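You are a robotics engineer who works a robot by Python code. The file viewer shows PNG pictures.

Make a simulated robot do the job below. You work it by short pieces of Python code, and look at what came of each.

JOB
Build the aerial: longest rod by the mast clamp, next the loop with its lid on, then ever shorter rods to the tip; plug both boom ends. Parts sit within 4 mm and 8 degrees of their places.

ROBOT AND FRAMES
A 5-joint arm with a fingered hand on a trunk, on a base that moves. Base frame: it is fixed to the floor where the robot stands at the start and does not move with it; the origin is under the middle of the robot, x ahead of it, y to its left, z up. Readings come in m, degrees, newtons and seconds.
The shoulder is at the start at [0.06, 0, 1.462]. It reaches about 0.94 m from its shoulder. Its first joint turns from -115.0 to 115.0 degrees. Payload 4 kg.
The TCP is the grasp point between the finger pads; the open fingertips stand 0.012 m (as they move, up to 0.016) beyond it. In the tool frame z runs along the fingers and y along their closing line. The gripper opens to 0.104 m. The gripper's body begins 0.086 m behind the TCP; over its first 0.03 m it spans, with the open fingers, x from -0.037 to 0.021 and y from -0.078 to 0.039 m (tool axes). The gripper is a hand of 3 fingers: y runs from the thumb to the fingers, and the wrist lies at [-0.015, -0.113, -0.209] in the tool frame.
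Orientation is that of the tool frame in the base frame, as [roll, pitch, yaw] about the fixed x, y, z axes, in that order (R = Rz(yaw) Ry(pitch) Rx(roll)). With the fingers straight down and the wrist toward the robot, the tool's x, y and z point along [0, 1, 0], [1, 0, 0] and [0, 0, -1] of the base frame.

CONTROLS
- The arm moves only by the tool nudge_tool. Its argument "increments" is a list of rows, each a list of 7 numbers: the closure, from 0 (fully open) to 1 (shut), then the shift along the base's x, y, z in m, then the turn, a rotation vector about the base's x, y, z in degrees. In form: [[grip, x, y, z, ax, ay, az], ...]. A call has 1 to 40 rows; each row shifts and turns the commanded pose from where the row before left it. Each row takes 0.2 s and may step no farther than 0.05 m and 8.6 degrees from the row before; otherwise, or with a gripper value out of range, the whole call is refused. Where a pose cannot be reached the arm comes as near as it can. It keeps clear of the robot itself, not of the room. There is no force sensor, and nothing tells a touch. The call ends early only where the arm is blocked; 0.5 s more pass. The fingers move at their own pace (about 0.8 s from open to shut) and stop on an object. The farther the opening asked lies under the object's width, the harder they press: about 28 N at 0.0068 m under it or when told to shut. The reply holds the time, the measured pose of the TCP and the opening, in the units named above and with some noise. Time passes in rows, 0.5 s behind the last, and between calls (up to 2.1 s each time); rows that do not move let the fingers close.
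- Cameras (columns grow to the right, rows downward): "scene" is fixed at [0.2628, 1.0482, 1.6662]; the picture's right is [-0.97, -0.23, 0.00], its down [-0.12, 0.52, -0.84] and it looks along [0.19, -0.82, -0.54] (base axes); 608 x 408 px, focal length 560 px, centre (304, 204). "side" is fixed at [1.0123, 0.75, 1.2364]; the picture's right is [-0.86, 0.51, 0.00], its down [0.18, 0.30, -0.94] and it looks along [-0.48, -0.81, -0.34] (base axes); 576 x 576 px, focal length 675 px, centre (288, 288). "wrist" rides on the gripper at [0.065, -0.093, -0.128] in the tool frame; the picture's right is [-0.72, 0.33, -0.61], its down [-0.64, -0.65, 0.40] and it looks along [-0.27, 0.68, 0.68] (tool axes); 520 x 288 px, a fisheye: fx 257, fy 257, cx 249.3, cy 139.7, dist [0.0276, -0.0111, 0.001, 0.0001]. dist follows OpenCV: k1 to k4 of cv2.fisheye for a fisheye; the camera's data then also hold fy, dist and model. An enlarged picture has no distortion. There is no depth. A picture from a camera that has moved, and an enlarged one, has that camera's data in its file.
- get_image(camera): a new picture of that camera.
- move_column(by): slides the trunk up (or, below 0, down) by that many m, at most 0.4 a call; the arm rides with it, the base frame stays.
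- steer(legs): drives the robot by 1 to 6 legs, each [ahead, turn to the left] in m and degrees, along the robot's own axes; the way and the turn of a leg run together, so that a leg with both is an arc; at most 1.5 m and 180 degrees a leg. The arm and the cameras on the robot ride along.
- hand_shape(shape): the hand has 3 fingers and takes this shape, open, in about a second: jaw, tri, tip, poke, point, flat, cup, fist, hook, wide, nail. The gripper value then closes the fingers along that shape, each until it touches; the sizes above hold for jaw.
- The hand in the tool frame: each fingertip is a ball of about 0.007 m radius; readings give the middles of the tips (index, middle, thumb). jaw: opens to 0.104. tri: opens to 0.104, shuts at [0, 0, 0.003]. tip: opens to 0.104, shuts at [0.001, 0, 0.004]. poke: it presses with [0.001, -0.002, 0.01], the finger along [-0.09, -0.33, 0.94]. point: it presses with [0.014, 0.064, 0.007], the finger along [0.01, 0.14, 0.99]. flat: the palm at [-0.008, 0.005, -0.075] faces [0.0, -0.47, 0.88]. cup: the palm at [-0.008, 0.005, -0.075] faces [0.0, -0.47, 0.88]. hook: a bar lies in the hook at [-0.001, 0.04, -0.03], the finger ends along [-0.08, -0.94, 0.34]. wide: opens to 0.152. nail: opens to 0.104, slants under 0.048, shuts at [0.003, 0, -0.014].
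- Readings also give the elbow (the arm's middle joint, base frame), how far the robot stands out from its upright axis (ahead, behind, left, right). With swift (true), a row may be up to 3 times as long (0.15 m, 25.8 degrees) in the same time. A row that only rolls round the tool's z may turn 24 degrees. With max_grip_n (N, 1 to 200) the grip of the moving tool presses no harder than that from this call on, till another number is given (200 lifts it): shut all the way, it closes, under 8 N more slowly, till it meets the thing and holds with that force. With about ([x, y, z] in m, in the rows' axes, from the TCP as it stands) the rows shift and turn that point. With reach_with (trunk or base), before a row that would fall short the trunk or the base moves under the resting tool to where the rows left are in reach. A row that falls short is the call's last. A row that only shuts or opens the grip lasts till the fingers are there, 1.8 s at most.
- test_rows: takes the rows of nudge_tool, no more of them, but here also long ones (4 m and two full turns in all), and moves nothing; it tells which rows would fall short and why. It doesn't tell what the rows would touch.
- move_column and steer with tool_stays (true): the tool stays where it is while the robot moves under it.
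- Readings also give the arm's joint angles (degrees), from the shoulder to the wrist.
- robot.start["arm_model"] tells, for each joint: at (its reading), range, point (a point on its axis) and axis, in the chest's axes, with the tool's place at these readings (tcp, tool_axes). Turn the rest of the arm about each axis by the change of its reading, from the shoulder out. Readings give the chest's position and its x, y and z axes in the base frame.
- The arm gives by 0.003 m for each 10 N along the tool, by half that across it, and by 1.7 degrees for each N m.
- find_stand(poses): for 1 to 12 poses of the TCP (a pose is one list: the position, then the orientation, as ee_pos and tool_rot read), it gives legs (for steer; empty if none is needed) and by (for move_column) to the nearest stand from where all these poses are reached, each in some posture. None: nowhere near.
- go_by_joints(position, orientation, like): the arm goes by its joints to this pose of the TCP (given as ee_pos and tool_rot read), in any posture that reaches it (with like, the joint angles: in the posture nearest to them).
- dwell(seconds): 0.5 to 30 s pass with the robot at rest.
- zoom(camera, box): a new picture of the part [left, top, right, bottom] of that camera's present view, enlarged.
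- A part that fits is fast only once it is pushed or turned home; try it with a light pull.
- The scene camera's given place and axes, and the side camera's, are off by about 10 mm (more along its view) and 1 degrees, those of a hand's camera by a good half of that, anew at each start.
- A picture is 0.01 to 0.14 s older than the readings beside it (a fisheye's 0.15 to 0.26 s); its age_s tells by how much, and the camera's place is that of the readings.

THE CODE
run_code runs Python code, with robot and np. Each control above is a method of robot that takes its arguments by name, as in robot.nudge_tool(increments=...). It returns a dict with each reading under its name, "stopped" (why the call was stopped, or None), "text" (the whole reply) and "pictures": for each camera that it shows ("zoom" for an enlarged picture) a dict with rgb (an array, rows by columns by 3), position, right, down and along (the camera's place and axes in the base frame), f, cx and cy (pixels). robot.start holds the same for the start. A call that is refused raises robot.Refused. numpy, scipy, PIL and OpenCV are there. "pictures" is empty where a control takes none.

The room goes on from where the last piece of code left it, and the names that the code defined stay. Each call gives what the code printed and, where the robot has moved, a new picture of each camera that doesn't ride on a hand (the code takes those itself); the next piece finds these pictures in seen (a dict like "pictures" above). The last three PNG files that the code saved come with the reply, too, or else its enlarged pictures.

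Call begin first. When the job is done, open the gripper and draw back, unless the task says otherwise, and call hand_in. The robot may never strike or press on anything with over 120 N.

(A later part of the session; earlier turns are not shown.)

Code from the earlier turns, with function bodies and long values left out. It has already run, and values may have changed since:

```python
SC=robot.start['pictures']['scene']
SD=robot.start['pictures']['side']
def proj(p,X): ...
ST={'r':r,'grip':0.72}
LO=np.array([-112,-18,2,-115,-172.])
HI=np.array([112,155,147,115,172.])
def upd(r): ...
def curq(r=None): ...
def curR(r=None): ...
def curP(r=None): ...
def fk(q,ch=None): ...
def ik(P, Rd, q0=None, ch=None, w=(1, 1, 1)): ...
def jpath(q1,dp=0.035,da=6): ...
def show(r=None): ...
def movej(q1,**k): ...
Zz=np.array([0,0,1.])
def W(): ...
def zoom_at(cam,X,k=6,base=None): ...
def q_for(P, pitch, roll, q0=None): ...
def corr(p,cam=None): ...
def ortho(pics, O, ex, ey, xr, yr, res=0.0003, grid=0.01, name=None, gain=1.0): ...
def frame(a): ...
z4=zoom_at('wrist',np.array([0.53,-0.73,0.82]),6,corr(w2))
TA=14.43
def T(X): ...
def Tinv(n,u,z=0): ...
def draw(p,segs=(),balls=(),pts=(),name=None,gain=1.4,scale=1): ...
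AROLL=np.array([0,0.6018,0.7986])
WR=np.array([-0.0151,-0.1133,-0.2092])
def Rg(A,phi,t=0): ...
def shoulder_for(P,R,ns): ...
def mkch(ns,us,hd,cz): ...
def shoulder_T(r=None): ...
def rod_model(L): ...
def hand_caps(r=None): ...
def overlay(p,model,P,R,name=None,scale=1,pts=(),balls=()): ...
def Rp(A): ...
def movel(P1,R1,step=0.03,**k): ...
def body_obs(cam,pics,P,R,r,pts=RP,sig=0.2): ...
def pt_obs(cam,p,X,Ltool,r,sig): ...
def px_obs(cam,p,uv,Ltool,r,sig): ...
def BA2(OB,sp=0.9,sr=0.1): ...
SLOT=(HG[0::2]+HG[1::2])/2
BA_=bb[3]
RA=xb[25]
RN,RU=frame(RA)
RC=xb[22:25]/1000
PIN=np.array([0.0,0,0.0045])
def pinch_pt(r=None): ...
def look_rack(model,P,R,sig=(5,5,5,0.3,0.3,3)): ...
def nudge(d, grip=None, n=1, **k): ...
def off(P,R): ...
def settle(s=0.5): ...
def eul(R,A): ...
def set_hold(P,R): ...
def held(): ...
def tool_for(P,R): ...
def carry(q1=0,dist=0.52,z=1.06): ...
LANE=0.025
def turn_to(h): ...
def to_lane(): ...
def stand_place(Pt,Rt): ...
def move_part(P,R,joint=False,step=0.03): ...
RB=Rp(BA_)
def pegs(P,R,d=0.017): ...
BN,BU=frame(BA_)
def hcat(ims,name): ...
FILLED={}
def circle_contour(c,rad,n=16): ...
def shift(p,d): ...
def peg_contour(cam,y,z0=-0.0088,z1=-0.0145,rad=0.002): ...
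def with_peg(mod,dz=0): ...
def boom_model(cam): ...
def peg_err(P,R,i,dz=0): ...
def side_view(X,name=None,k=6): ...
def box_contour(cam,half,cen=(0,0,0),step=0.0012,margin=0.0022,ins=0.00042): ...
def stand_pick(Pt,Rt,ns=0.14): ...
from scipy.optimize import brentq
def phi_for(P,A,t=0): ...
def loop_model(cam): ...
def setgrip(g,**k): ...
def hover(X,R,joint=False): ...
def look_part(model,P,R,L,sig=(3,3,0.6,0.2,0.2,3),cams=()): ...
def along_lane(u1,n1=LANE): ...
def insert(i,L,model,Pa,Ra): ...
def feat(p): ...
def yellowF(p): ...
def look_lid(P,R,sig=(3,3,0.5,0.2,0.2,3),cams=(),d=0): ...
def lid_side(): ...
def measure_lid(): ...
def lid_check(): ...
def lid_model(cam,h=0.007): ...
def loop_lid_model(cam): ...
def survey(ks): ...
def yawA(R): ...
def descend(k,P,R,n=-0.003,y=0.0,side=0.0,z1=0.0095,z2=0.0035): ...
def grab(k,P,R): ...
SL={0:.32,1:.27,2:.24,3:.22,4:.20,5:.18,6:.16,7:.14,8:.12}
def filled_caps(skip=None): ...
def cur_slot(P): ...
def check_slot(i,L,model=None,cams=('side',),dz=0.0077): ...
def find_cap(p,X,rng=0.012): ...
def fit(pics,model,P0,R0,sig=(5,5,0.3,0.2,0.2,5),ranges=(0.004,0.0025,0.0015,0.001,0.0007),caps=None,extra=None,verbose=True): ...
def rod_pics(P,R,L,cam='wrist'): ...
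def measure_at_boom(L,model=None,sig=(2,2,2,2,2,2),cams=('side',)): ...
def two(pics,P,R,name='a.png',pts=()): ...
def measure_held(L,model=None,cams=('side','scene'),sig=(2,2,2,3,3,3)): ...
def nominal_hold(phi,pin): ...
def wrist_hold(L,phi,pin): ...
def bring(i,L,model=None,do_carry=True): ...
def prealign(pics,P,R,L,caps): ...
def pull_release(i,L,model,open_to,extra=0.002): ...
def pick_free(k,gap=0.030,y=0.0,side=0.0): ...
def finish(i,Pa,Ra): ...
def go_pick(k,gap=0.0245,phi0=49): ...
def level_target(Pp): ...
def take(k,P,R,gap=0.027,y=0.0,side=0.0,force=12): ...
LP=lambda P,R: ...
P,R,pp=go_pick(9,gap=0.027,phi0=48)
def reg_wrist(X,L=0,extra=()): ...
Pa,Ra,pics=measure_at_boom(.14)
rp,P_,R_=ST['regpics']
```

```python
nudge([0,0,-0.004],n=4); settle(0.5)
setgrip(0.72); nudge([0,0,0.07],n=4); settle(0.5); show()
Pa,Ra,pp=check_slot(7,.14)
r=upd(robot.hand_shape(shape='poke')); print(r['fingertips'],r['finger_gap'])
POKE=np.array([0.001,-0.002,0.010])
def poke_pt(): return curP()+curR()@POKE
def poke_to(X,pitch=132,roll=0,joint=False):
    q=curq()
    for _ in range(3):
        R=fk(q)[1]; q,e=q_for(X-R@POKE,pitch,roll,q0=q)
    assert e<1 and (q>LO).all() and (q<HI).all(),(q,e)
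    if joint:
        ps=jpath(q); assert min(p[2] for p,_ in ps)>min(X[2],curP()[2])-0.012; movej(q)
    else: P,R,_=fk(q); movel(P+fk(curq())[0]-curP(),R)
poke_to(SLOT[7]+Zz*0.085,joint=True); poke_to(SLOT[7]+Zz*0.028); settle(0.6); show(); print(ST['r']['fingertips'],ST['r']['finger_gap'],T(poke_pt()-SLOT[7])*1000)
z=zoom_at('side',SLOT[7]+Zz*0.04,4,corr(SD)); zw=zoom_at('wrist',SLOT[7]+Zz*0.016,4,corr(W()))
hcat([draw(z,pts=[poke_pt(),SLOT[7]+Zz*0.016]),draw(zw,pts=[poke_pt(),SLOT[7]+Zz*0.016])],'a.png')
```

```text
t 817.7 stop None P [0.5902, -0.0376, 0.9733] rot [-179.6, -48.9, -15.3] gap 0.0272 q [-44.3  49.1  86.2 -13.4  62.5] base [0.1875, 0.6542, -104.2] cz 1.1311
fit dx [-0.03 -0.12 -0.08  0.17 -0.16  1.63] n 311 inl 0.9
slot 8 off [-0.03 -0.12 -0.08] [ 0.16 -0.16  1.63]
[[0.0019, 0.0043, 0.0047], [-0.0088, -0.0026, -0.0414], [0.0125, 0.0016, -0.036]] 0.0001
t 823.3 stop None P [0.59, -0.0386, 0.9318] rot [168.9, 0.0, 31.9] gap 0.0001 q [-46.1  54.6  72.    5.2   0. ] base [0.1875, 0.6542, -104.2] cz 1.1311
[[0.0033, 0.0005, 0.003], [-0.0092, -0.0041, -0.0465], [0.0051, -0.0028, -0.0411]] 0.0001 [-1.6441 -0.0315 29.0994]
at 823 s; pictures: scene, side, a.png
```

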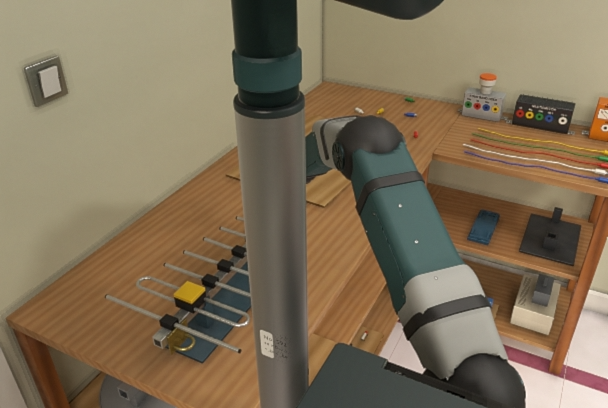

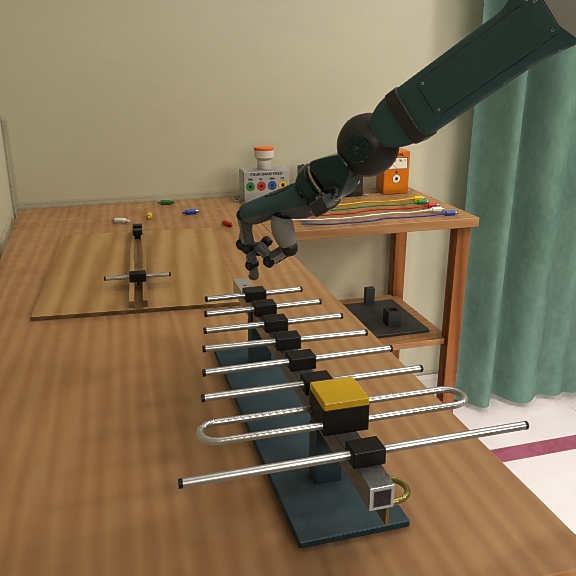

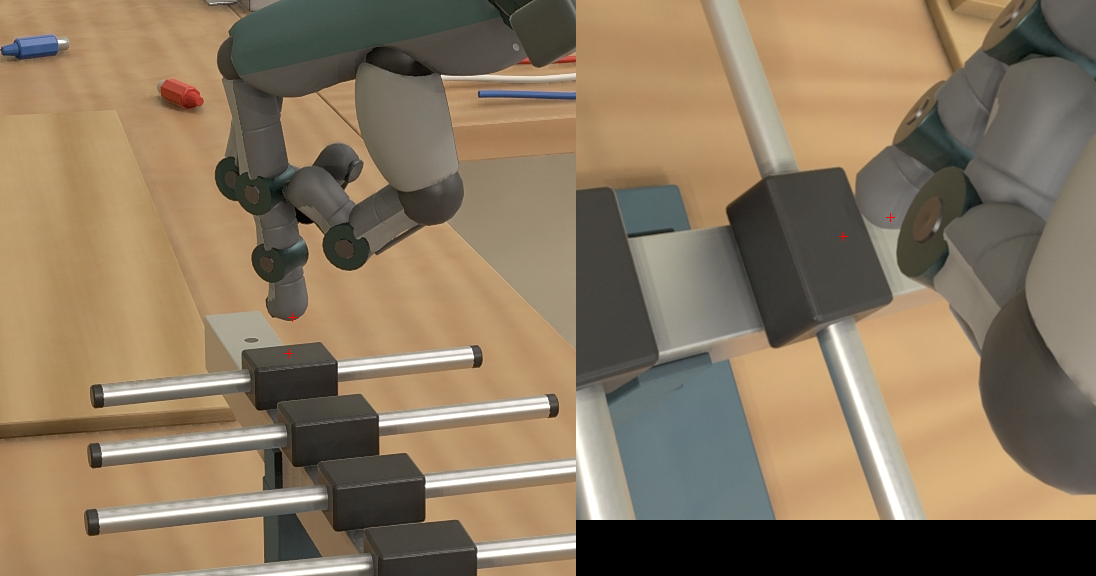

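```python
def press(i,over=0.007,top=0.0157,L=None,model=None):
    X=SLOT[i]+Zz*top; L=L or SL[i]
    nudge(X+Zz*0.003-poke_pt(),n=3); settle(0.5)
    nudge(-Zz*(0.003+over),n=6); settle(0.6); print('poke z over top',round((poke_pt()-X)[2]*1000,1),ST['r']['stopped'],ST['r']['fingertips'][0])
    Pa,Ra,pp=check_slot(i,L,model); ia=draw(pp[1])
    nudge(Zz*(0.025+over),n=3); settle(0.5); Pa,Ra,pp=check_slot(i,L,model); return ia
press(7).save('a.png')
```

```text
poke z over top -0.9 None [0.0017, -0.0006, 0.0025]
fit dx [ 0.04 -0.08  0.48 -0.21 -0.    1.31] n 218 inl 0.86
slot 8 off [ 0.04 -0.08  0.48] [-0.21 -0.    1.31]
fit dx [ 0.06 -0.15  0.39  0.1  -0.15  1.61] n 317 inl 0.89
slot 8 off [ 0.06 -0.15  0.39] [ 0.1  -0.15  1.61]
at 828 s; pictures: scene, side, a.png
```

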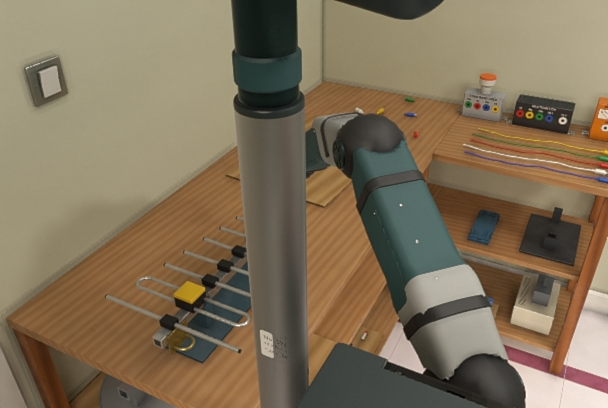

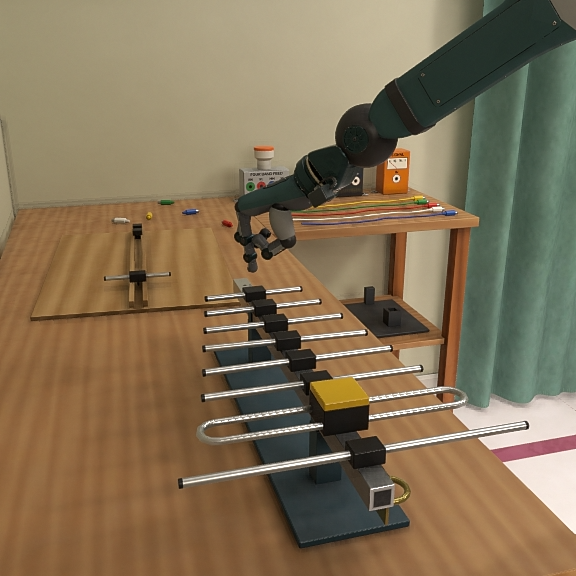

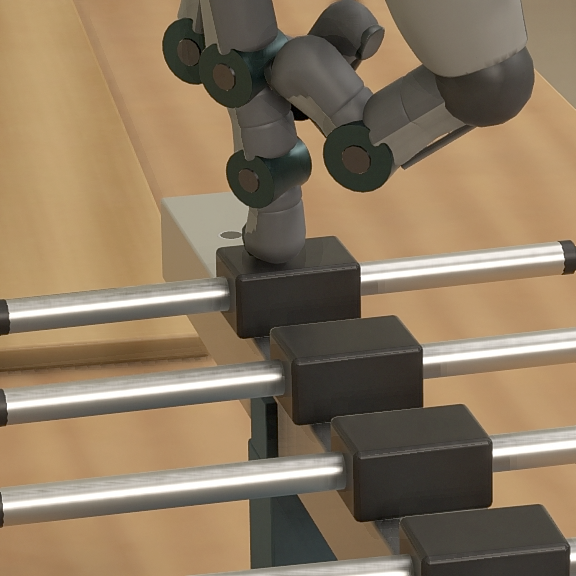

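```python
def retest(i,model=None):
    L=SL[i]; m=model or rod_model(L); X=SLOT[i]+Zz*0.0077
    phi=float(np.clip(phi_for(X,BA_),40,56)); print('phi',phi,hover(X+Zz*0.03-BN*0.001,Rg(BA_,phi))); settle(0.6)
    P,R,pp=look_part(m,X,RB,L,sig=(3,3,0.3,0.2,0.2,3))
    nudge(R@(np.array([-0.001,0,0.011])-off(P,R)),n=3); settle(0.5); P,R,pp=look_part(m,P,R,L,sig=(3,3,0.3,0.2,0.2,3))
    nudge(R@(np.array([-0.001,0,0.002])-off(P,R)),n=3); settle(0.5)
    setgrip(1.0,max_grip_n=3); settle(0.5); z0=curP()[2]; g=ST['r']['finger_gap']; ia=draw(zoom_at('side',X,6,corr(SD)))
    nudge(Zz*0.0055,n=5); settle(0.7); Pa,Ra,pp=check_slot(i,L,m); print('RETEST',i+1,'gap',g,'hand rose',round((curP()[2]-z0)*1000,1),'part',round((Pa-X)[2]*1000,2))
    ib=draw(zoom_at('side',X,6,corr(SD)))
    assert (Pa-X)[2]<0.001
    setgrip(0.73); nudge(Zz*0.035,n=3); return [ia.resize((400,400)),ib.resize((400,400))]
nudge(Zz*0.04,n=2); upd(robot.hand_shape(shape='tip')); setgrip(0.73); settle(0.5)
hover(SLOT[7]+Zz*0.085,Rg(BA_,48),joint=True)
ims=retest(7)+retest(6); FILLED[7]=rod_model(.14); hcat(ims,'a.png')
```

```text
phi 47.5394922850942 [ 0.0058 -0.0101  0.0181]
fit dx [ 0.79  0.12 -0.01 -0.    0.01  0.81] n 78 inl 0.76
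part [ 0.5932 -0.0385  0.9002] [-0.    0.01  5.07] pinch [-1.22  0.3  31.78] tool y in part [-0.012 -1.     0.002]
fit dx [-0.98  0.06 -0.05 -0.   -0.01  0.1 ] n 108 inl 0.87
part [ 0.5923 -0.0382  0.9001] [-0.    0.    5.17] pinch [-0.84  0.19 10.93] tool y in part [-0.014 -1.     0.002]
fit dx [-0.01 -0.05  0.48  0.15 -0.14  1.58] n 176 inl 0.88
slot 8 off [-0.01 -0.05  0.48] [ 0.15 -0.14  1.58]
RETEST 8 gap 0.0183 hand rose 4.8 part 0.48
phi 55.13439353075976 [ 0.005  -0.0077  0.0179]
fit dx [-0.21 -1.58 -0.02 -0.    0.01  0.51] n 115 inl 0.71
part [0.6055 0.0134 0.9002] [-0.    0.01  4.77] pinch [-0.22  2.02 29.64] tool y in part [-0.007 -1.     0.003]
fit dx [-0.38  0.77 -0.05 -0.01  0.   -0.05] n 151 inl 0.81
part [0.6053 0.0142 0.9001] [-0.01  0.01  4.73] pinch [ 0.45 -1.99 11.31] tool y in part [-0.008 -1.     0.002]
fit dx [-1.67  0.06  0.75 -0.46  0.96 -0.75] n 124 inl 0.83
slot 7 off [-1.67  0.06  0.75] [-0.47  0.96 -0.76]
RETEST 7 gap 0.0164 hand rose 5.5 part 0.75
at 856 s; pictures: scene, side, a.png
```

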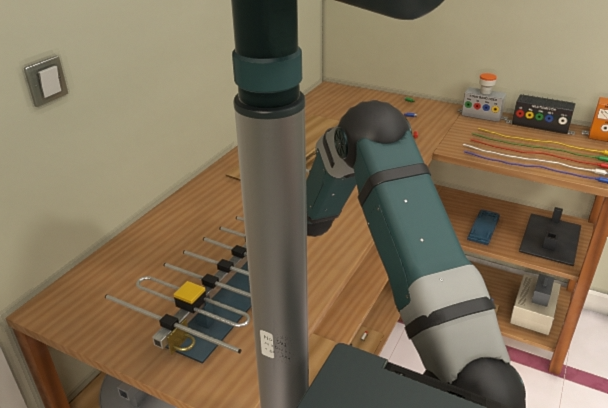

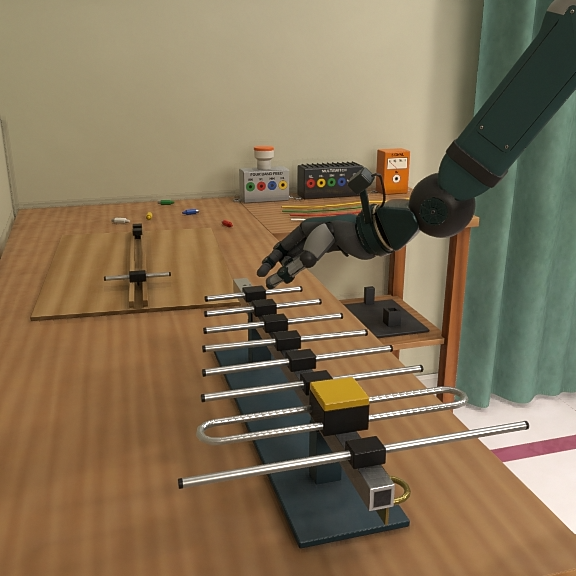

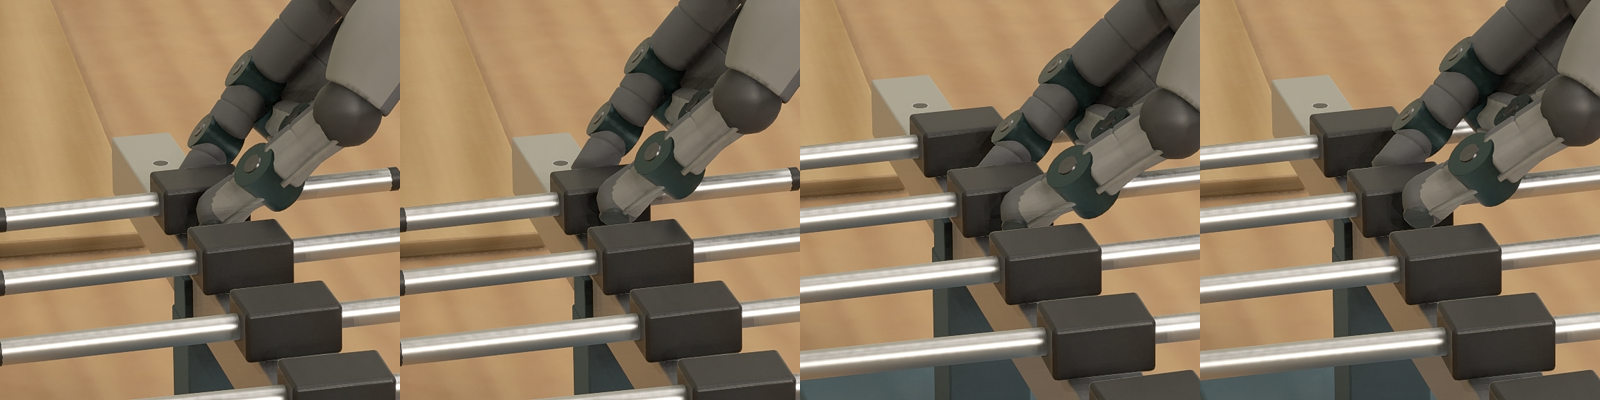

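```python
nudge([0,0,0.06],n=3); carry(); survey([3])
P,R,pp=go_pick(3,gap=0.028,phi0=48); assert ST['inl']>0.8
take(3,P,R,force=14)
Pa,Ra,pics=bring(8,.12); two(pics,Pa,Ra)
```

```text
t 862.3 stop None P [0.0899, 0.0849, 1.0609] rot [179.5, -55.0, -61.0] gap 0.0299 q [ -0.2  10.4 139.5 -32.7  67. ] base [0.1875, 0.6542, -104.2] cz 1.1311
3 [ 0.1 -1.1  0. ] [0.12 0.08 1.14]
want shoulder [0.14   0.3647] 0.6304625648641682
steer [[0.318, 0.0]] -> [  0.0238   0.3678 -89.87  ] None t 864.7
steer [[0.0, 89.87]] -> [ 0.0243  0.3685 -0.07  ] None t 868.9
steer [[0.056, 0.0]] -> [ 0.0817  0.3697 -0.37  ] None t 870.3
shoulder [0.1417 0.3693 1.1289]
phi 47.56962246817503
[-0.0301  0.0597 -0.1036]
t 877.5 stop None P [0.6357, -0.3999, 0.8516] rot [-179.7, -47.5, -17.8] gap 0.0299 q [48.5 74.9 55.3 -7.3 61.3] base [0.1706, 0.3367, -14.8] cz 1.1289
fit dx [-1.04  1.49 -0.05 -0.01 -0.01 -0.2 ] n 101 inl 0.98
part [ 0.6426 -0.401   0.8278] [0.11 0.07 0.94] pinch [-3.58 -0.98 20.79] tool y in part [ 0.002 -1.    -0.002]
fit dx [ 0.58 -2.64 -0.03 -0.   -0.    0.13] n 104 inl 0.99
part [ 0.6423 -0.4037  0.8277] [0.11 0.06 1.06] pinch [-1.    3.7  11.54] tool y in part [ 0.003 -1.    -0.004]
fit dx [-0.12  1.43 -0.1  -0.01 -0.   -0.3 ] n 118 inl 0.82
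part [ 0.6426 -0.4023  0.8276] [0.1  0.06 0.76] pinch [-0.3  -2.2   1.83] tool y in part [ 0.005 -1.    -0.002]
t 886.3 stop None P [0.6392, -0.4023, 0.915] rot [-179.5, -47.5, -17.8] gap 0.0193 q [48.4 67.7 58.5 -3.4 61.3] base [0.1706, 0.3367, -14.8] cz 1.1289
fit dx [-0.39  0.03 -1.06 -0.09  0.59  1.17] n 106 inl 0.96
in hand [-1.  -1.   2.9] [-0.1  0.6  1.2]
t 893.2 stop None P [0.7415, 0.2305, 1.0603] rot [-179.4, -47.7, 30.4] gap 0.0193 q [ -0.2   8.9 136.  -21.9  61.6] base [0.1706, 0.3367, -14.8] cz 1.1289
want shoulder [0.025  0.5815] 0.5667312545363085
steer [[-0.057, 0.0]] -> [ 0.0223  0.3688 -0.27  ] None t 894.4
steer [[0.0, -90.297]] -> [  0.0242   0.3686 -89.47  ] None t 898.6
steer [[-0.273, 0.0]] -> [  0.0194   0.6391 -88.97  ] None t 900.4
shoulder [0.0204 0.5791 1.1306] wanted [0.0204 0.5863]
orientation left over [ 0.1  -0.17  0.32]
orientation left over [ 0.11 -0.19  0.34]
fit dx [-0.01  0.    0.57 -0.    0.    0.  ] n 91 inl 0.71
wrist shift [ 0.01 -0.   -0.57]
fit dx [-0.38  0.59  0.38  0.93 -0.13  0.02] n 382 inl 0.8
held [0.5844 0.0526 0.939 ] [ 1.17 -0.15  0.35] pinch [-0.6 -1.6  2.5]
orientation left over [ 0.21 -0.37  0.68]
t 909.9 stop None P [0.5745, -0.0911, 0.9181] rot [179.2, -48.6, -14.5] gap 0.0179 q [-43.1  56.2  82.7 -17.4  61.7] base [0.1795, 0.6161, -103.4] cz 1.1302
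fit dx [-0.24 -0.02  0.65 -0.    0.   -0.  ] n 122 inl 0.62
wrist shift [ 0.24  0.02 -0.66]
fit dx [ 0.01  0.07  1.44 -1.64  0.5   2.41] n 375 inl 0.81
held [0.5833 0.0565 0.9134] [-1.36 -0.11  2.89] pinch [-0.7 -1.6  1. ]
pegs [-0.0287  0.704   3.8963]
at 910 s; pictures: scene, side, b.png, a.png
```

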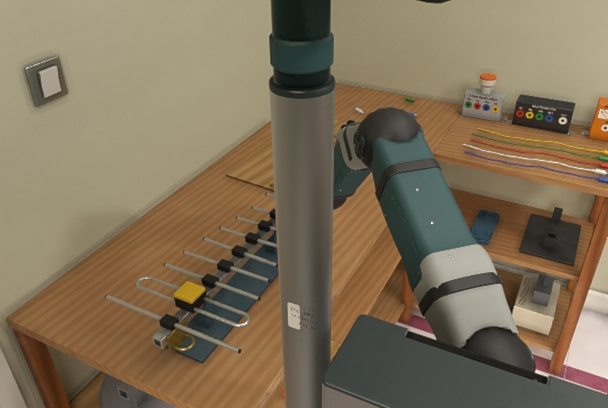

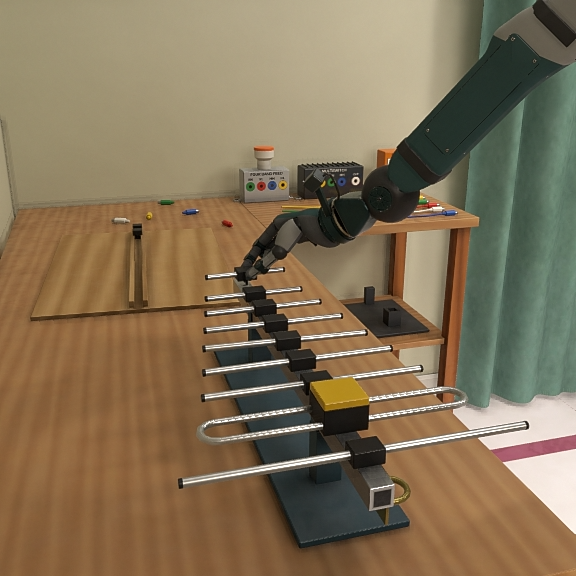

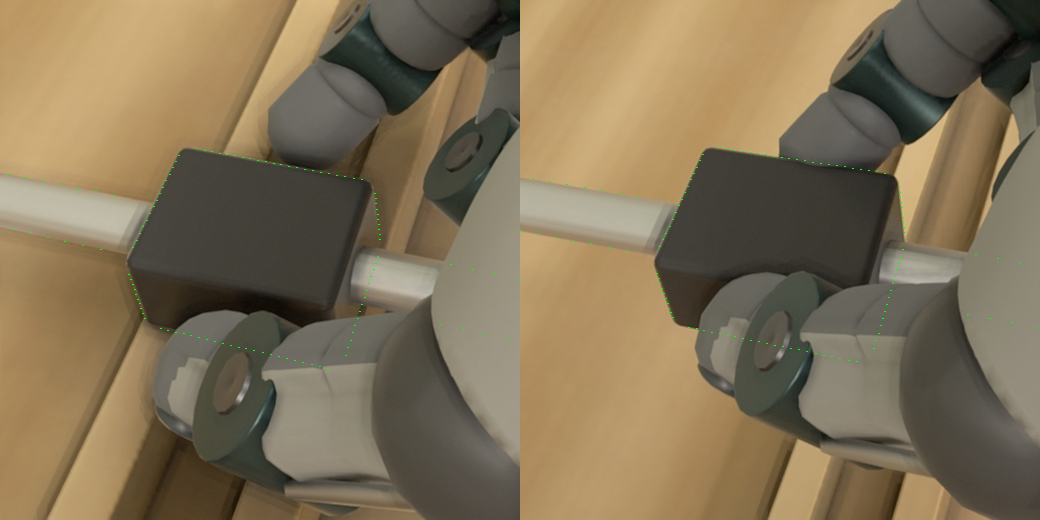

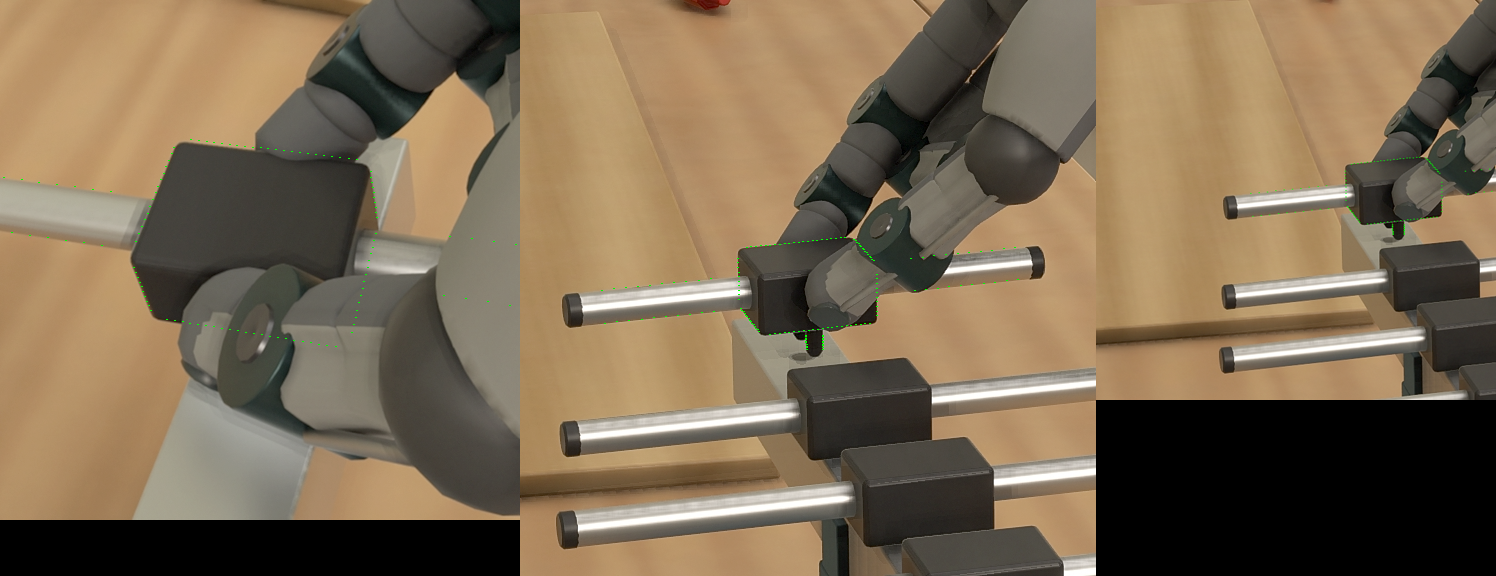

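```python
ok=finish(8,Pa,Ra)
```

```text
fit dx [-0.25 -0.44  0.98 -0.    0.   -0.  ] n 113 inl 0.71
wrist shift [ 0.25  0.44 -0.99]
fit dx [-0.41 -0.01 -0.31  0.95 -0.38 -1.05] n 314 inl 0.75
held [0.583  0.0567 0.9115] [-0.4  -0.5   1.85] pinch [-0.2 -1.6  1.4]
PEGS [-0.1815  1.2051  1.9517]
fit dx [-0.31 -0.87  0.2  -0.    0.   -0.  ] n 113 inl 0.81
wrist shift [ 0.31  0.87 -0.2 ]
fit dx [ 1.24 -0.78 -0.93  0.12  0.06 -0.06] n 305 inl 0.76
held [0.5837 0.0558 0.9112] [-0.28 -0.44  1.79] pinch [-1.5 -0.8  2.3]
PEGS [0.4615 0.343  1.7158]
fit dx [-0.17 -0.45  0.77 -0.    0.   -0.  ] n 116 inl 0.8
wrist shift [ 0.17  0.45 -0.77]
fit dx [-1.43  0.28  0.47 -0.16  0.1  -0.11] n 291 inl 0.73
held [0.5835 0.0553 0.9062] [-0.44 -0.34  1.68] pinch [-0.  -1.1  1.8]
PEGS in [ 0.2708 -0.2467 -3.2988]
t 916.8 stop None P [0.5742, -0.0919, 0.9042] rot [179.0, -48.7, -14.3] gap 0.0179 q [-43.   58.2  81.8 -18.6  61.6] base [0.1795, 0.6161, -103.4] cz 1.1302
fit dx [-0.61 -0.55  1.94 -0.    0.   -0.  ] n 121 inl 0.82
wrist shift [ 0.61  0.55 -1.94]
fit dx [ 0.26 -0.37  3.09  0.23  0.34 -0.75] n 285 inl 0.71
held [0.5832 0.0553 0.9005] [-0.34 -0.1   0.97] pinch [-0.3 -0.7 -1.3]
PEGS home [-0.0967 -0.1961 -8.9688]
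HOME True
hand rose 4.5
fit dx [ 0.04 -0.05  0.6   0.35  0.43  0.81] n 156 inl 0.76
slot 9 off [ 0.04 -0.05  0.6 ] [0.36 0.42 0.81]
t 924.4 stop None P [0.5726, -0.0903, 0.9685] rot [179.2, -48.6, -14.5] gap 0.0282 q [-43.   50.5  84.1 -13.1  61.7] base [0.1795, 0.6161, -103.4] cz 1.1302
fit dx [ 0.05 -0.13  0.36 -0.02 -0.12  1.02] n 289 inl 0.83
slot 9 off [ 0.05 -0.13  0.36] [-0.02 -0.12  1.02]
FAST True
at 924 s; pictures: scene, side, a.png
```

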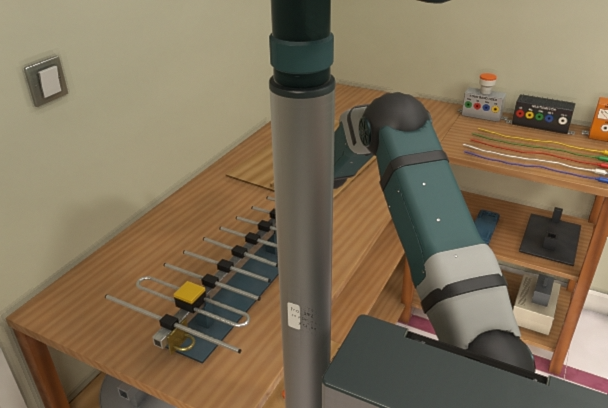

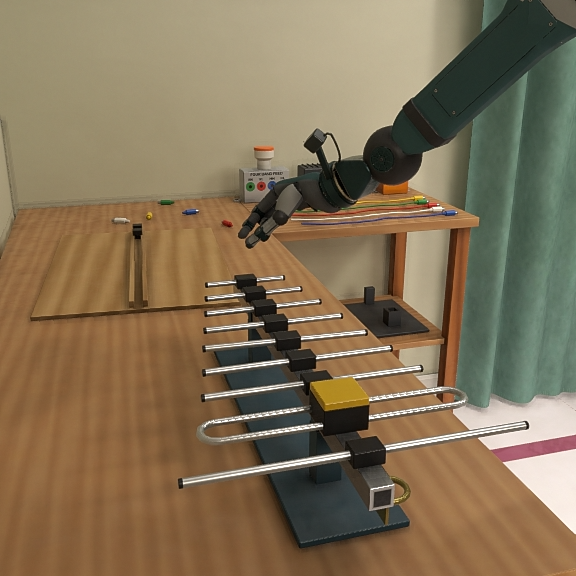

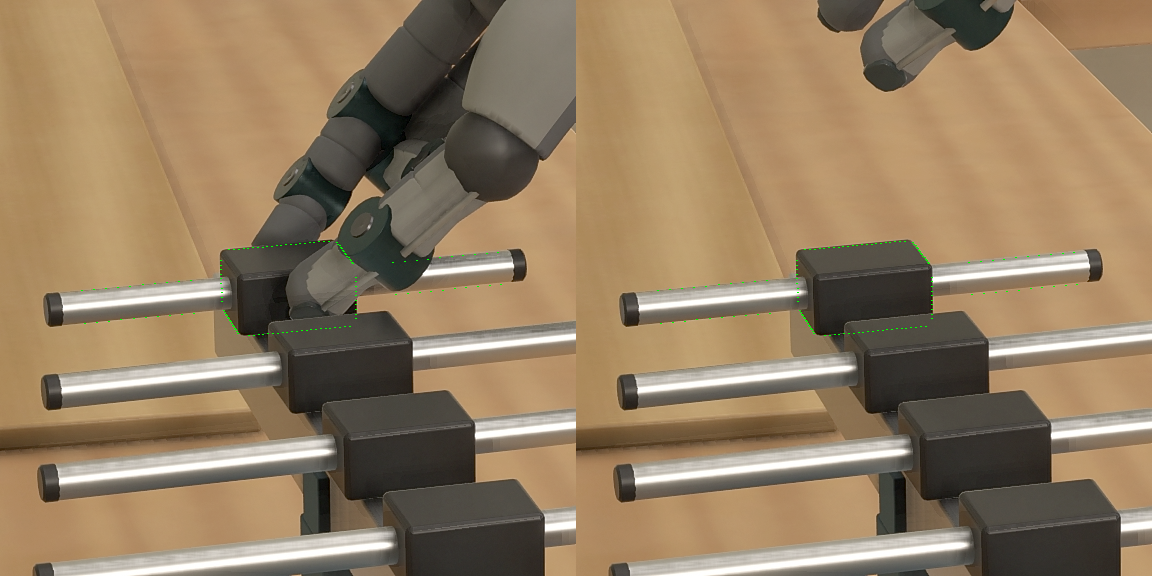

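```python
nudge([0,0,0.04],n=2); carry()
PA=RC-RU*0.242+Zz*(-0.008+0.006); PB=RC-RU*0.284+Zz*(-0.008+0.006)
zd=zoom_at('side',PA,10,corr(SD)); ia=ortho([zd],PA+RU*0.011,-RN,Zz,(-0.025,0.025),(-0.025,0.025),res=0.0001,grid=0.005,gain=2.0)
ib=ortho([z4],PA+Zz*0.006,-RU,RN,(-0.02,0.06),(-0.025,0.025),res=0.0001,grid=0.005,gain=1.6)
hcat([ia,ib],'a.png')
def Rn(A,phi):  # closing line along n, hand leaning from +u
    N,U=frame(A); y=N; z=-np.sin(np.radians(phi))*U-np.cos(np.radians(phi))*Zz; return np.stack([np.cross(y,z),y,z],1)
def Rend(phi,sg): # y down, fingers level, stem along sg*u
    y=-Zz; z=np.sin(np.radians(phi))*BN+sg*np.cos(np.radians(phi))*BU; return np.stack([np.cross(y,z),y,z],1)
END1=SLOT[0]+BU*0.038-Zz*0.0113; END9=SLOT[8]-BU*0.040-Zz*0.0113
for phi in (42,44,46):
    R=Rn(RA,phi); s,d=shoulder_for(PA,R,0.14); q,e,eo=ik(PA,R,q0=[48,70,50,0,-50],ch=mkch(*s,-TA,1.13)); print('pickA',phi,s,d,q.round(1),e,eo.round(2))
    R=Rend(phi,-1); X=END1+BU*0.01; s,d=shoulder_for(X,R,LANE); q,e,eo=ik(X,R,q0=[-45,50,80,0,170],ch=mkch(*s,-TA-90,1.13)); print('  put',s,d,q.round(1),e,eo.round(2))
for phi in (66,68,70):
    R=Rg(RA,phi); s,d=shoulder_for(PB,R,0.14); q,e,eo=ik(PB,R,q0=[48,70,50,0,50],ch=mkch(*s,-TA,1.13)); print('pickB',phi,s,d,q.round(1),e,eo.round(2))
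    R=Rend(phi,1); X=END9-BU*0.01; s,d=shoulder_for(X,R,0.11); q,e,eo=ik(X,R,q0=[-45,50,80,0,170],ch=mkch(*s,-TA-30,1.13)); print('  put',s,d,q.round(1),e,eo.round(2))
```

```text
t 930.4 stop None P [0.0833, 0.0398, 1.0605] rot [179.6, -48.2, -57.4] gap 0.0282 q [ -0.4   9.2 136.6 -23.9  61.5] base [0.1795, 0.6161, -103.4] cz 1.1302
pickA 42 [0.14   0.0519] 0.6538795726400922 [ 45.8  78.5  45.8   2.  -56.2] 3.1140076437148453e-09 [-0.  0. -0.]
  put [0.025  1.2066] 0.6406394886855988 [-41.7  74.9  53.1  -1.  172.3] 2.8991158825466002e-06 [-2.82  5.46  4.3 ]
pickA 44 [0.14   0.0758] 0.6673857390315449 [ 46.9  83.5  36.5   5.1 -58.1] 3.1748854429493596e-09 [-0.  0. -0.]
  put [0.025 1.164] 0.6089409311383087 [-43.7  69.   65.9  -7.8 172.3] 3.0025449686171534e-06 [-3.01  5.36  4.29]
pickA 46 [0.14   0.0991] 0.6807490809566609 [ 47.9  92.3  19.6  11.9 -59.8] 3.2316153081219684e-09 [-0.  0. -0.]
  put [0.025  1.1243] 0.5803957313932591 [-45.7  64.8  75.2 -13.  172.3] 3.1021520328332803e-06 [-3.19  5.26  4.28]
pickB 66 [ 0.14   -0.1163] 0.5089731196611131 [ 43.7  70.7  85.7 -47.4  75. ] 1.914346882036342e-09 [ 0. -0.  0.]
  put [ 0.11   -0.1893] 0.30244698314875523 [-53.5  44.1 135.7 -52.8 172.3] 4.57240058787988e-06 [-6.07 -0.97  4.08]
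pickB 68 [ 0.14   -0.1235] 0.5022281013367894 [ 43.3  71.2  86.6 -50.3  76.3] 1.9726574356275136e-09 [ 0. -0.  0.]
  put [ 0.11 -0.17] 0.2954274709413585 [-51.5  43.9 136.9 -53.8 172.3] 4.6273854447972605e-06 [-6.1  -0.76  4.08]
pickB 70 [ 0.14   -0.1298] 0.49626158463810793 [ 42.9  71.8  87.2 -53.1  77.6] 2.024748147843132e-09 [ 0. -0.  0.]
  put [ 0.11   -0.1512] 0.28921768215480426 [-49.5  43.8 137.9 -54.8 172.3] 4.6771156662146605e-06 [-6.12 -0.54  4.07]
at 930 s; pictures: scene, side, a.png
```

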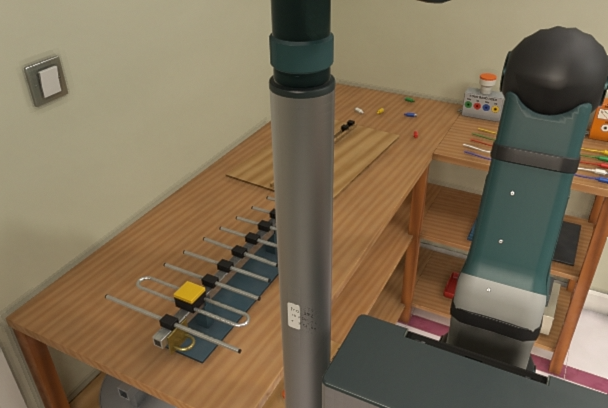

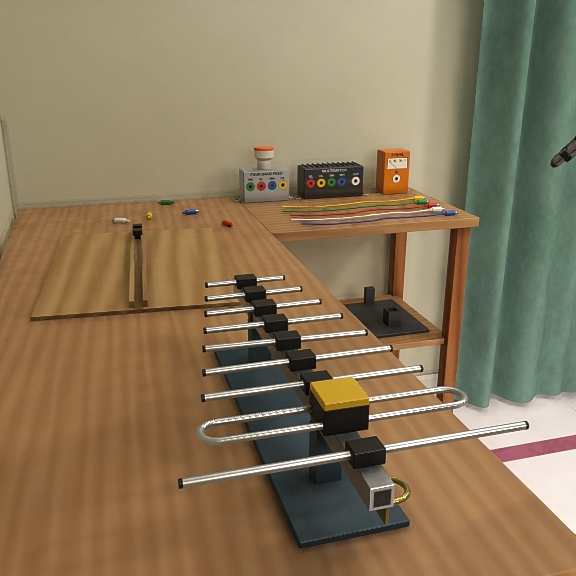

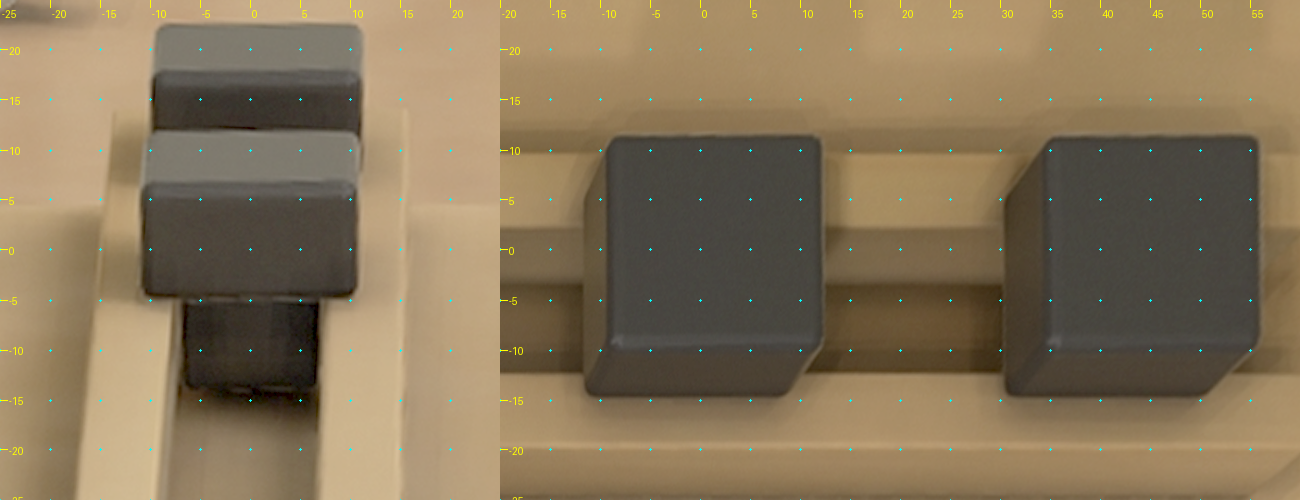

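```python
PA=RC-RU*0.2434+Zz*(-0.002); PB=RC-RU*0.287+Zz*(-0.002)
def plug_model(cam,stem=True):
    P,D,Nv=box_contour(cam,(0.011,0.011,0.006)); 
    if stem:
        a,b,c=box_contour(cam,(0.007,0.007,0.005),(0,0,-0.011),margin=0.0015,step=0.001)
        for p_,d_,n_ in zip(a,b,c):
            # hidden by the head?
            v=cam-p_; ts=np.linspace(0,0.04,60)[:,None]*v/np.linalg.norm(v)+p_
            if not (np.abs(ts)<[0.0115,0.0115,0.0065]).all(1).any(): P.append(p_);D.append(d_);Nv.append(n_)
        keep=[]
        for j,p_ in enumerate(P):
            if p_[2]<-0.0062: keep.append(j); continue
            v=p_-cam; v/=np.linalg.norm(v); ts=np.linspace(-0.03,0.03,120)[:,None]*v+p_
            if not (np.abs(ts-[0,0,-0.011])<[0.0075,0.0075,0.0052]).all(1).any(): keep.append(j)
        P=[P[j] for j in keep];D=[D[j] for j in keep];Nv=[Nv[j] for j in keep]
    return np.array(P),np.array(D),np.array(Nv),np.zeros(len(P),int)
head_model=lambda cam: plug_model(cam,False)
def fit_fixed(P,R,model,sig,cams=('side','scene')):
    pics=[zoom_at(c,P,6,corr({'side':SD,'scene':SC}[c])) for c in cams]
    return (*fit(pics,model,P,R,sig=sig,caps=hand_caps(),ranges=(0.003,0.002,0.0012,0.0008)),pics)
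stand_pick(PA+Zz*0.002,Rn(RA,42))
setgrip(1-0.030/0.104,max_grip_n=12)
def solve_lean(P,Rf,lo,hi):
    sh=Tinv(*shoulder_T())
    def f(phi):
        R=Rf(phi); w=P-R@PIN+R@WR-sh; a=R@AROLL; return w[0]*a[1]-w[1]*a[0]
    return brentq(f,lo,hi)
phi=solve_lean(PA,lambda p:Rn(RA,p),20,70); print(phi)
q,e,eo=ik(PA+Zz*0.12-Rn(RA,phi)@PIN,Rn(RA,phi),q0=[46,60,60,0,-56]); print(q,e,eo)
qa=curq(); qa[4]=q[4]; movej(qa)
ps=jpath(q); print(min(p[2] for p,_ in ps)); assert min(p[2] for p,_ in ps)>0.93; movej(q)
print(hover(PA+Zz*0.03,Rn(RA,phi))); settle(0.7); show()
def look_plug(P,R,model,sig,cams=(),d=0):
    w=corr(W()); pics=[shift(zoom_at('wrist',P,6,w),d)]+[zoom_at(c,P,6,corr({'side':SD,'scene':SC}[c])) for c in cams]
    P,R=fit(pics,model,P,R,sig=sig,caps=hand_caps(),ranges=(0.003,0.002,0.0013,0.001,0.0007)); print('plug',T(P),'pinch',(off(P-d,R)*1000).round(2),'tool y in part',(R.T@curR()[:,1]).round(3),'tool z',(R.T@curR()[:,2]).round(3))
    return P,R,pics
P,R,pp=look_plug(PA,Rp(RA),head_model,(1.5,0.7,1,0.2,0.2,2))
hcat([overlay(pp[0],head_model,P,R)]+[overlay(zoom_at(c,PA+Zz*0.01,6,corr(b)),head_model,P,R) for c,b in (('side',SD),('scene',SC))],'a.png')
```

```text
want shoulder [0.14   0.0504] 0.6537319880298765
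steer [[0.587, 0.0]] -> [  0.0289   0.0475 -89.17  ] None t 933.6
steer [[0.0, 89.17]] -> [ 0.0286  0.0492 -0.47  ] None t 937.7
steer [[0.051, 0.0]] -> [ 0.0808  0.0483 -0.57  ] None t 938.9
shoulder [0.1408 0.0477 1.1306]
41.51612633510962
[ 44.9792  63.2911  54.8397   8.5932 -55.797 ] 3.1000728834008224e-09 [-0.0018  0.0031 -0.0044]
0.94917432010364
[ 0.0276 -0.0475  0.0691]
t 949.9 stop None P [0.5416, -0.7098, 0.8578] rot [179.7, 41.5, 71.0] gap 0.0282 q [ 44.8  73.8  49.8   3.  -55.6] base [0.0882, 0.0305, -15.0] cz 1.1309
fit dx [ 0.12  0.11 -0.63  0.02  0.    0.6 ] n 73 inl 0.96
plug [ 0.6993 -0.5551  0.8252] pinch [ 1.92 -0.23 29.26] tool y in part [ 1.    -0.013  0.004] tool z [-0.006 -0.663 -0.749]
at 950 s; pictures: scene, side, a.png
```

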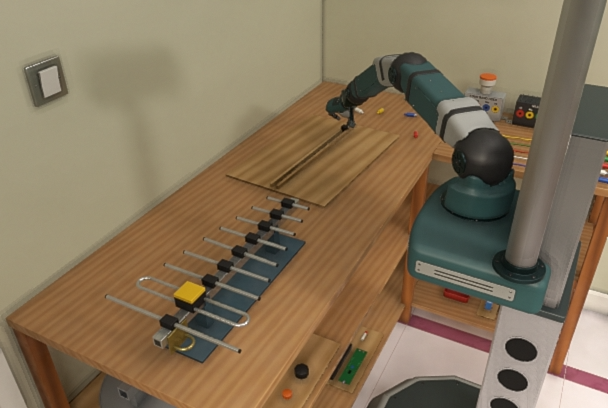

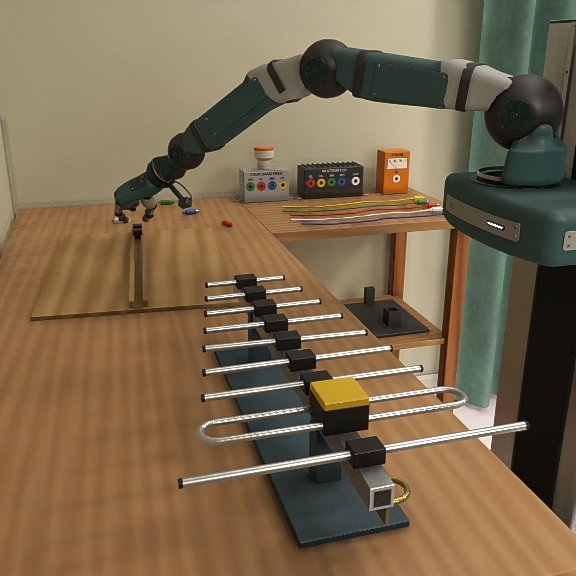

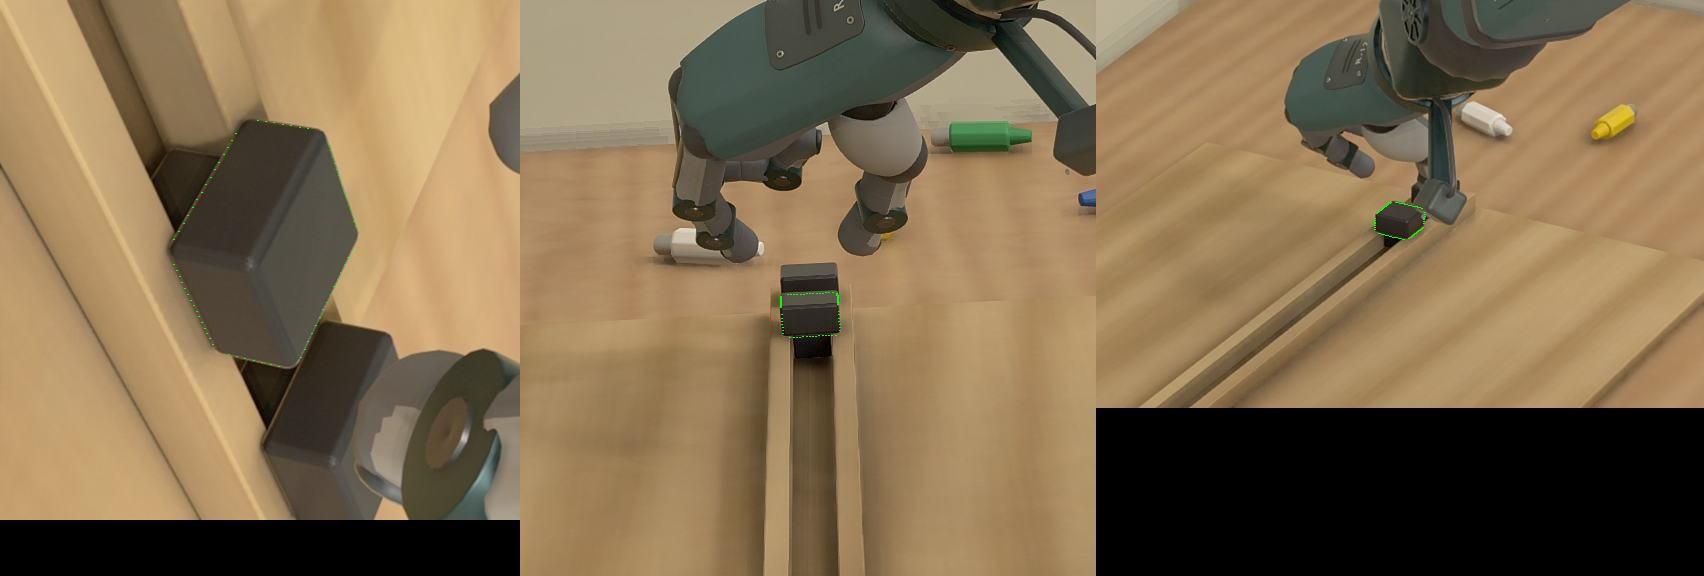

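```python
LPG=lambda P,R: look_plug(P,R,head_model,(1.5,0.7,1,0.2,0.2,2))
nudge(R@(np.array([-0.0007,0,0.009])-off(P,R)),n=4); settle(0.6); P,R,pp=LPG(P,R)
nudge(R@(np.array([-0.0007,0,0.0025])-off(P,R)),n=3); settle(0.6); P,R,pp=LPG(P,R); show()
def plug_side(X):
    zd=zoom_at('side',X,8,corr(SD)); return ortho([zd],X,-RN,Zz,(-0.04,0.04),(-0.025,0.035),res=0.000125,grid=0.005,gain=1.6)
hcat([overlay(pp[0],head_model,P,R),plug_side(PA)],'a.png')
```

```text
fit dx [ 0.29 -0.04  0.04  0.02  0.01 -0.33] n 56 inl 0.79
plug [ 0.6996 -0.5551  0.8252] pinch [-2.32 -0.66  9.23] tool y in part [ 1.    -0.006  0.004] tool z [-0.001 -0.664 -0.747]
fit dx [ 0.81  0.15  0.37  0.   -0.01  0.28] n 56 inl 0.96
plug [ 0.7004 -0.555   0.8256] pinch [-0.16 -0.25  1.96] tool y in part [ 1.    -0.011  0.004] tool z [-0.004 -0.664 -0.747]
t 953.2 stop None P [0.5407, -0.7094, 0.8309] rot [179.7, 41.6, 71.1] gap 0.0282 q [ 44.9  76.8  48.4   1.3 -55.7] base [0.0882, 0.0305, -15.0] cz 1.1309
at 953 s; pictures: scene, side, a.png
```

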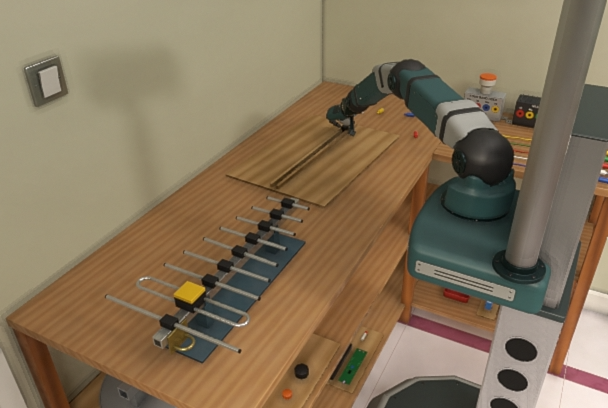

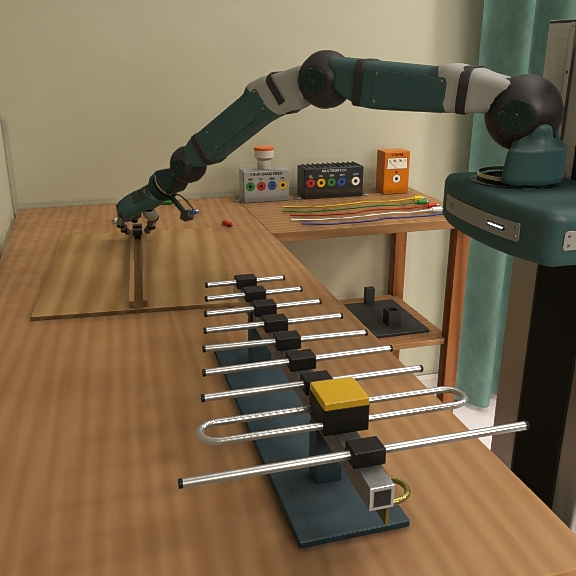

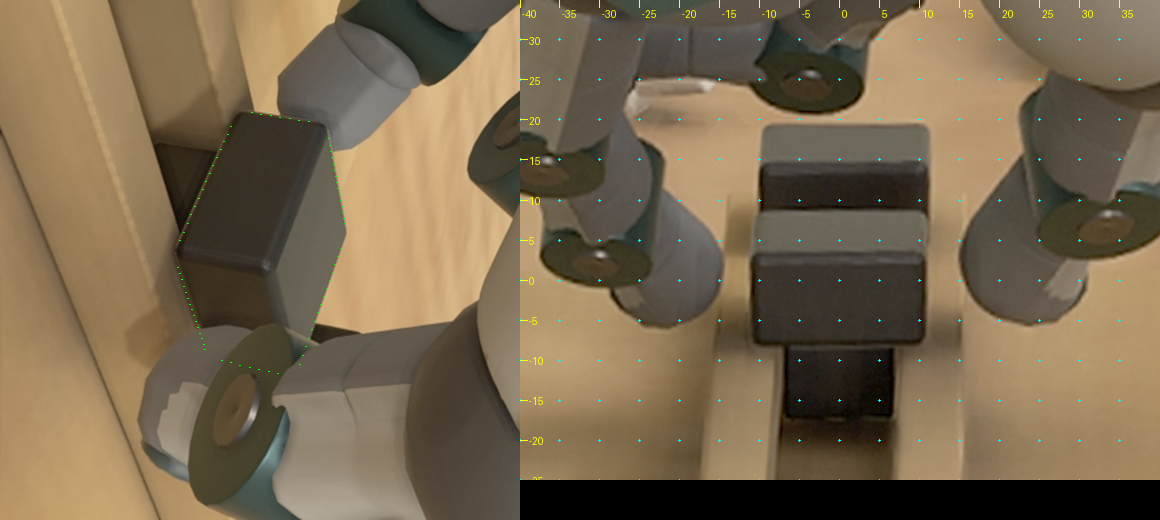

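```python
nudge(Zz*0.0007); setgrip(1.0,max_grip_n=12); settle(0.6); show(); ia=plug_side(PA)
P,R,pp=look_plug(P,R,head_model,(1.5,0.7,1,2,2,2)); set_hold(P,R)
nudge(Zz*0.024,n=6); nudge(Zz*0.03,n=3); settle(0.8); show()
P,R=held(); P,R,pp=look_plug(P,R,plug_model,(1.5,1.5,1.5,3,3,3),cams=('side',)); set_hold(P,R); print(eul(R,RA))
hcat([ia,overlay(pp[0],plug_model,P,R),overlay(pp[1],plug_model,P,R)],'a.png')
```

```text
t 955.5 stop None P [0.5407, -0.7109, 0.8328] rot [179.7, 41.6, 71.1] gap 0.016 q [ 44.9  76.7  48.4   1.4 -55.6] base [0.0882, 0.0305, -15.0] cz 1.1309
fit dx [-2.77 -0.4  -0.57 -0.14  0.32 -0.13] n 38 inl 0.95
plug [ 0.6976 -0.5552  0.825 ] pinch [ 3.05 -1.28  4.45] tool y in part [ 1.    -0.009  0.01 ] tool z [ 0.002 -0.663 -0.749]
t 959.0 stop None P [0.54, -0.7105, 0.8864] rot [179.7, 41.6, 71.1] gap 0.016 q [ 44.9  70.   52.4   4.2 -55.7] base [0.0882, 0.0305, -15.0] cz 1.1309
fit dx [ 1.8  -1.63  0.21 -0.62 -1.12 -1.78] n 86 inl 0.91
plug [ 0.6985 -0.5568  0.8788] pinch [1.33 0.35 4.21] tool y in part [ 1.     0.023 -0.01 ] tool z [ 0.007 -0.654 -0.756]
[-0.72 -0.81 -1.35]
at 959 s; pictures: scene, side, a.png
```

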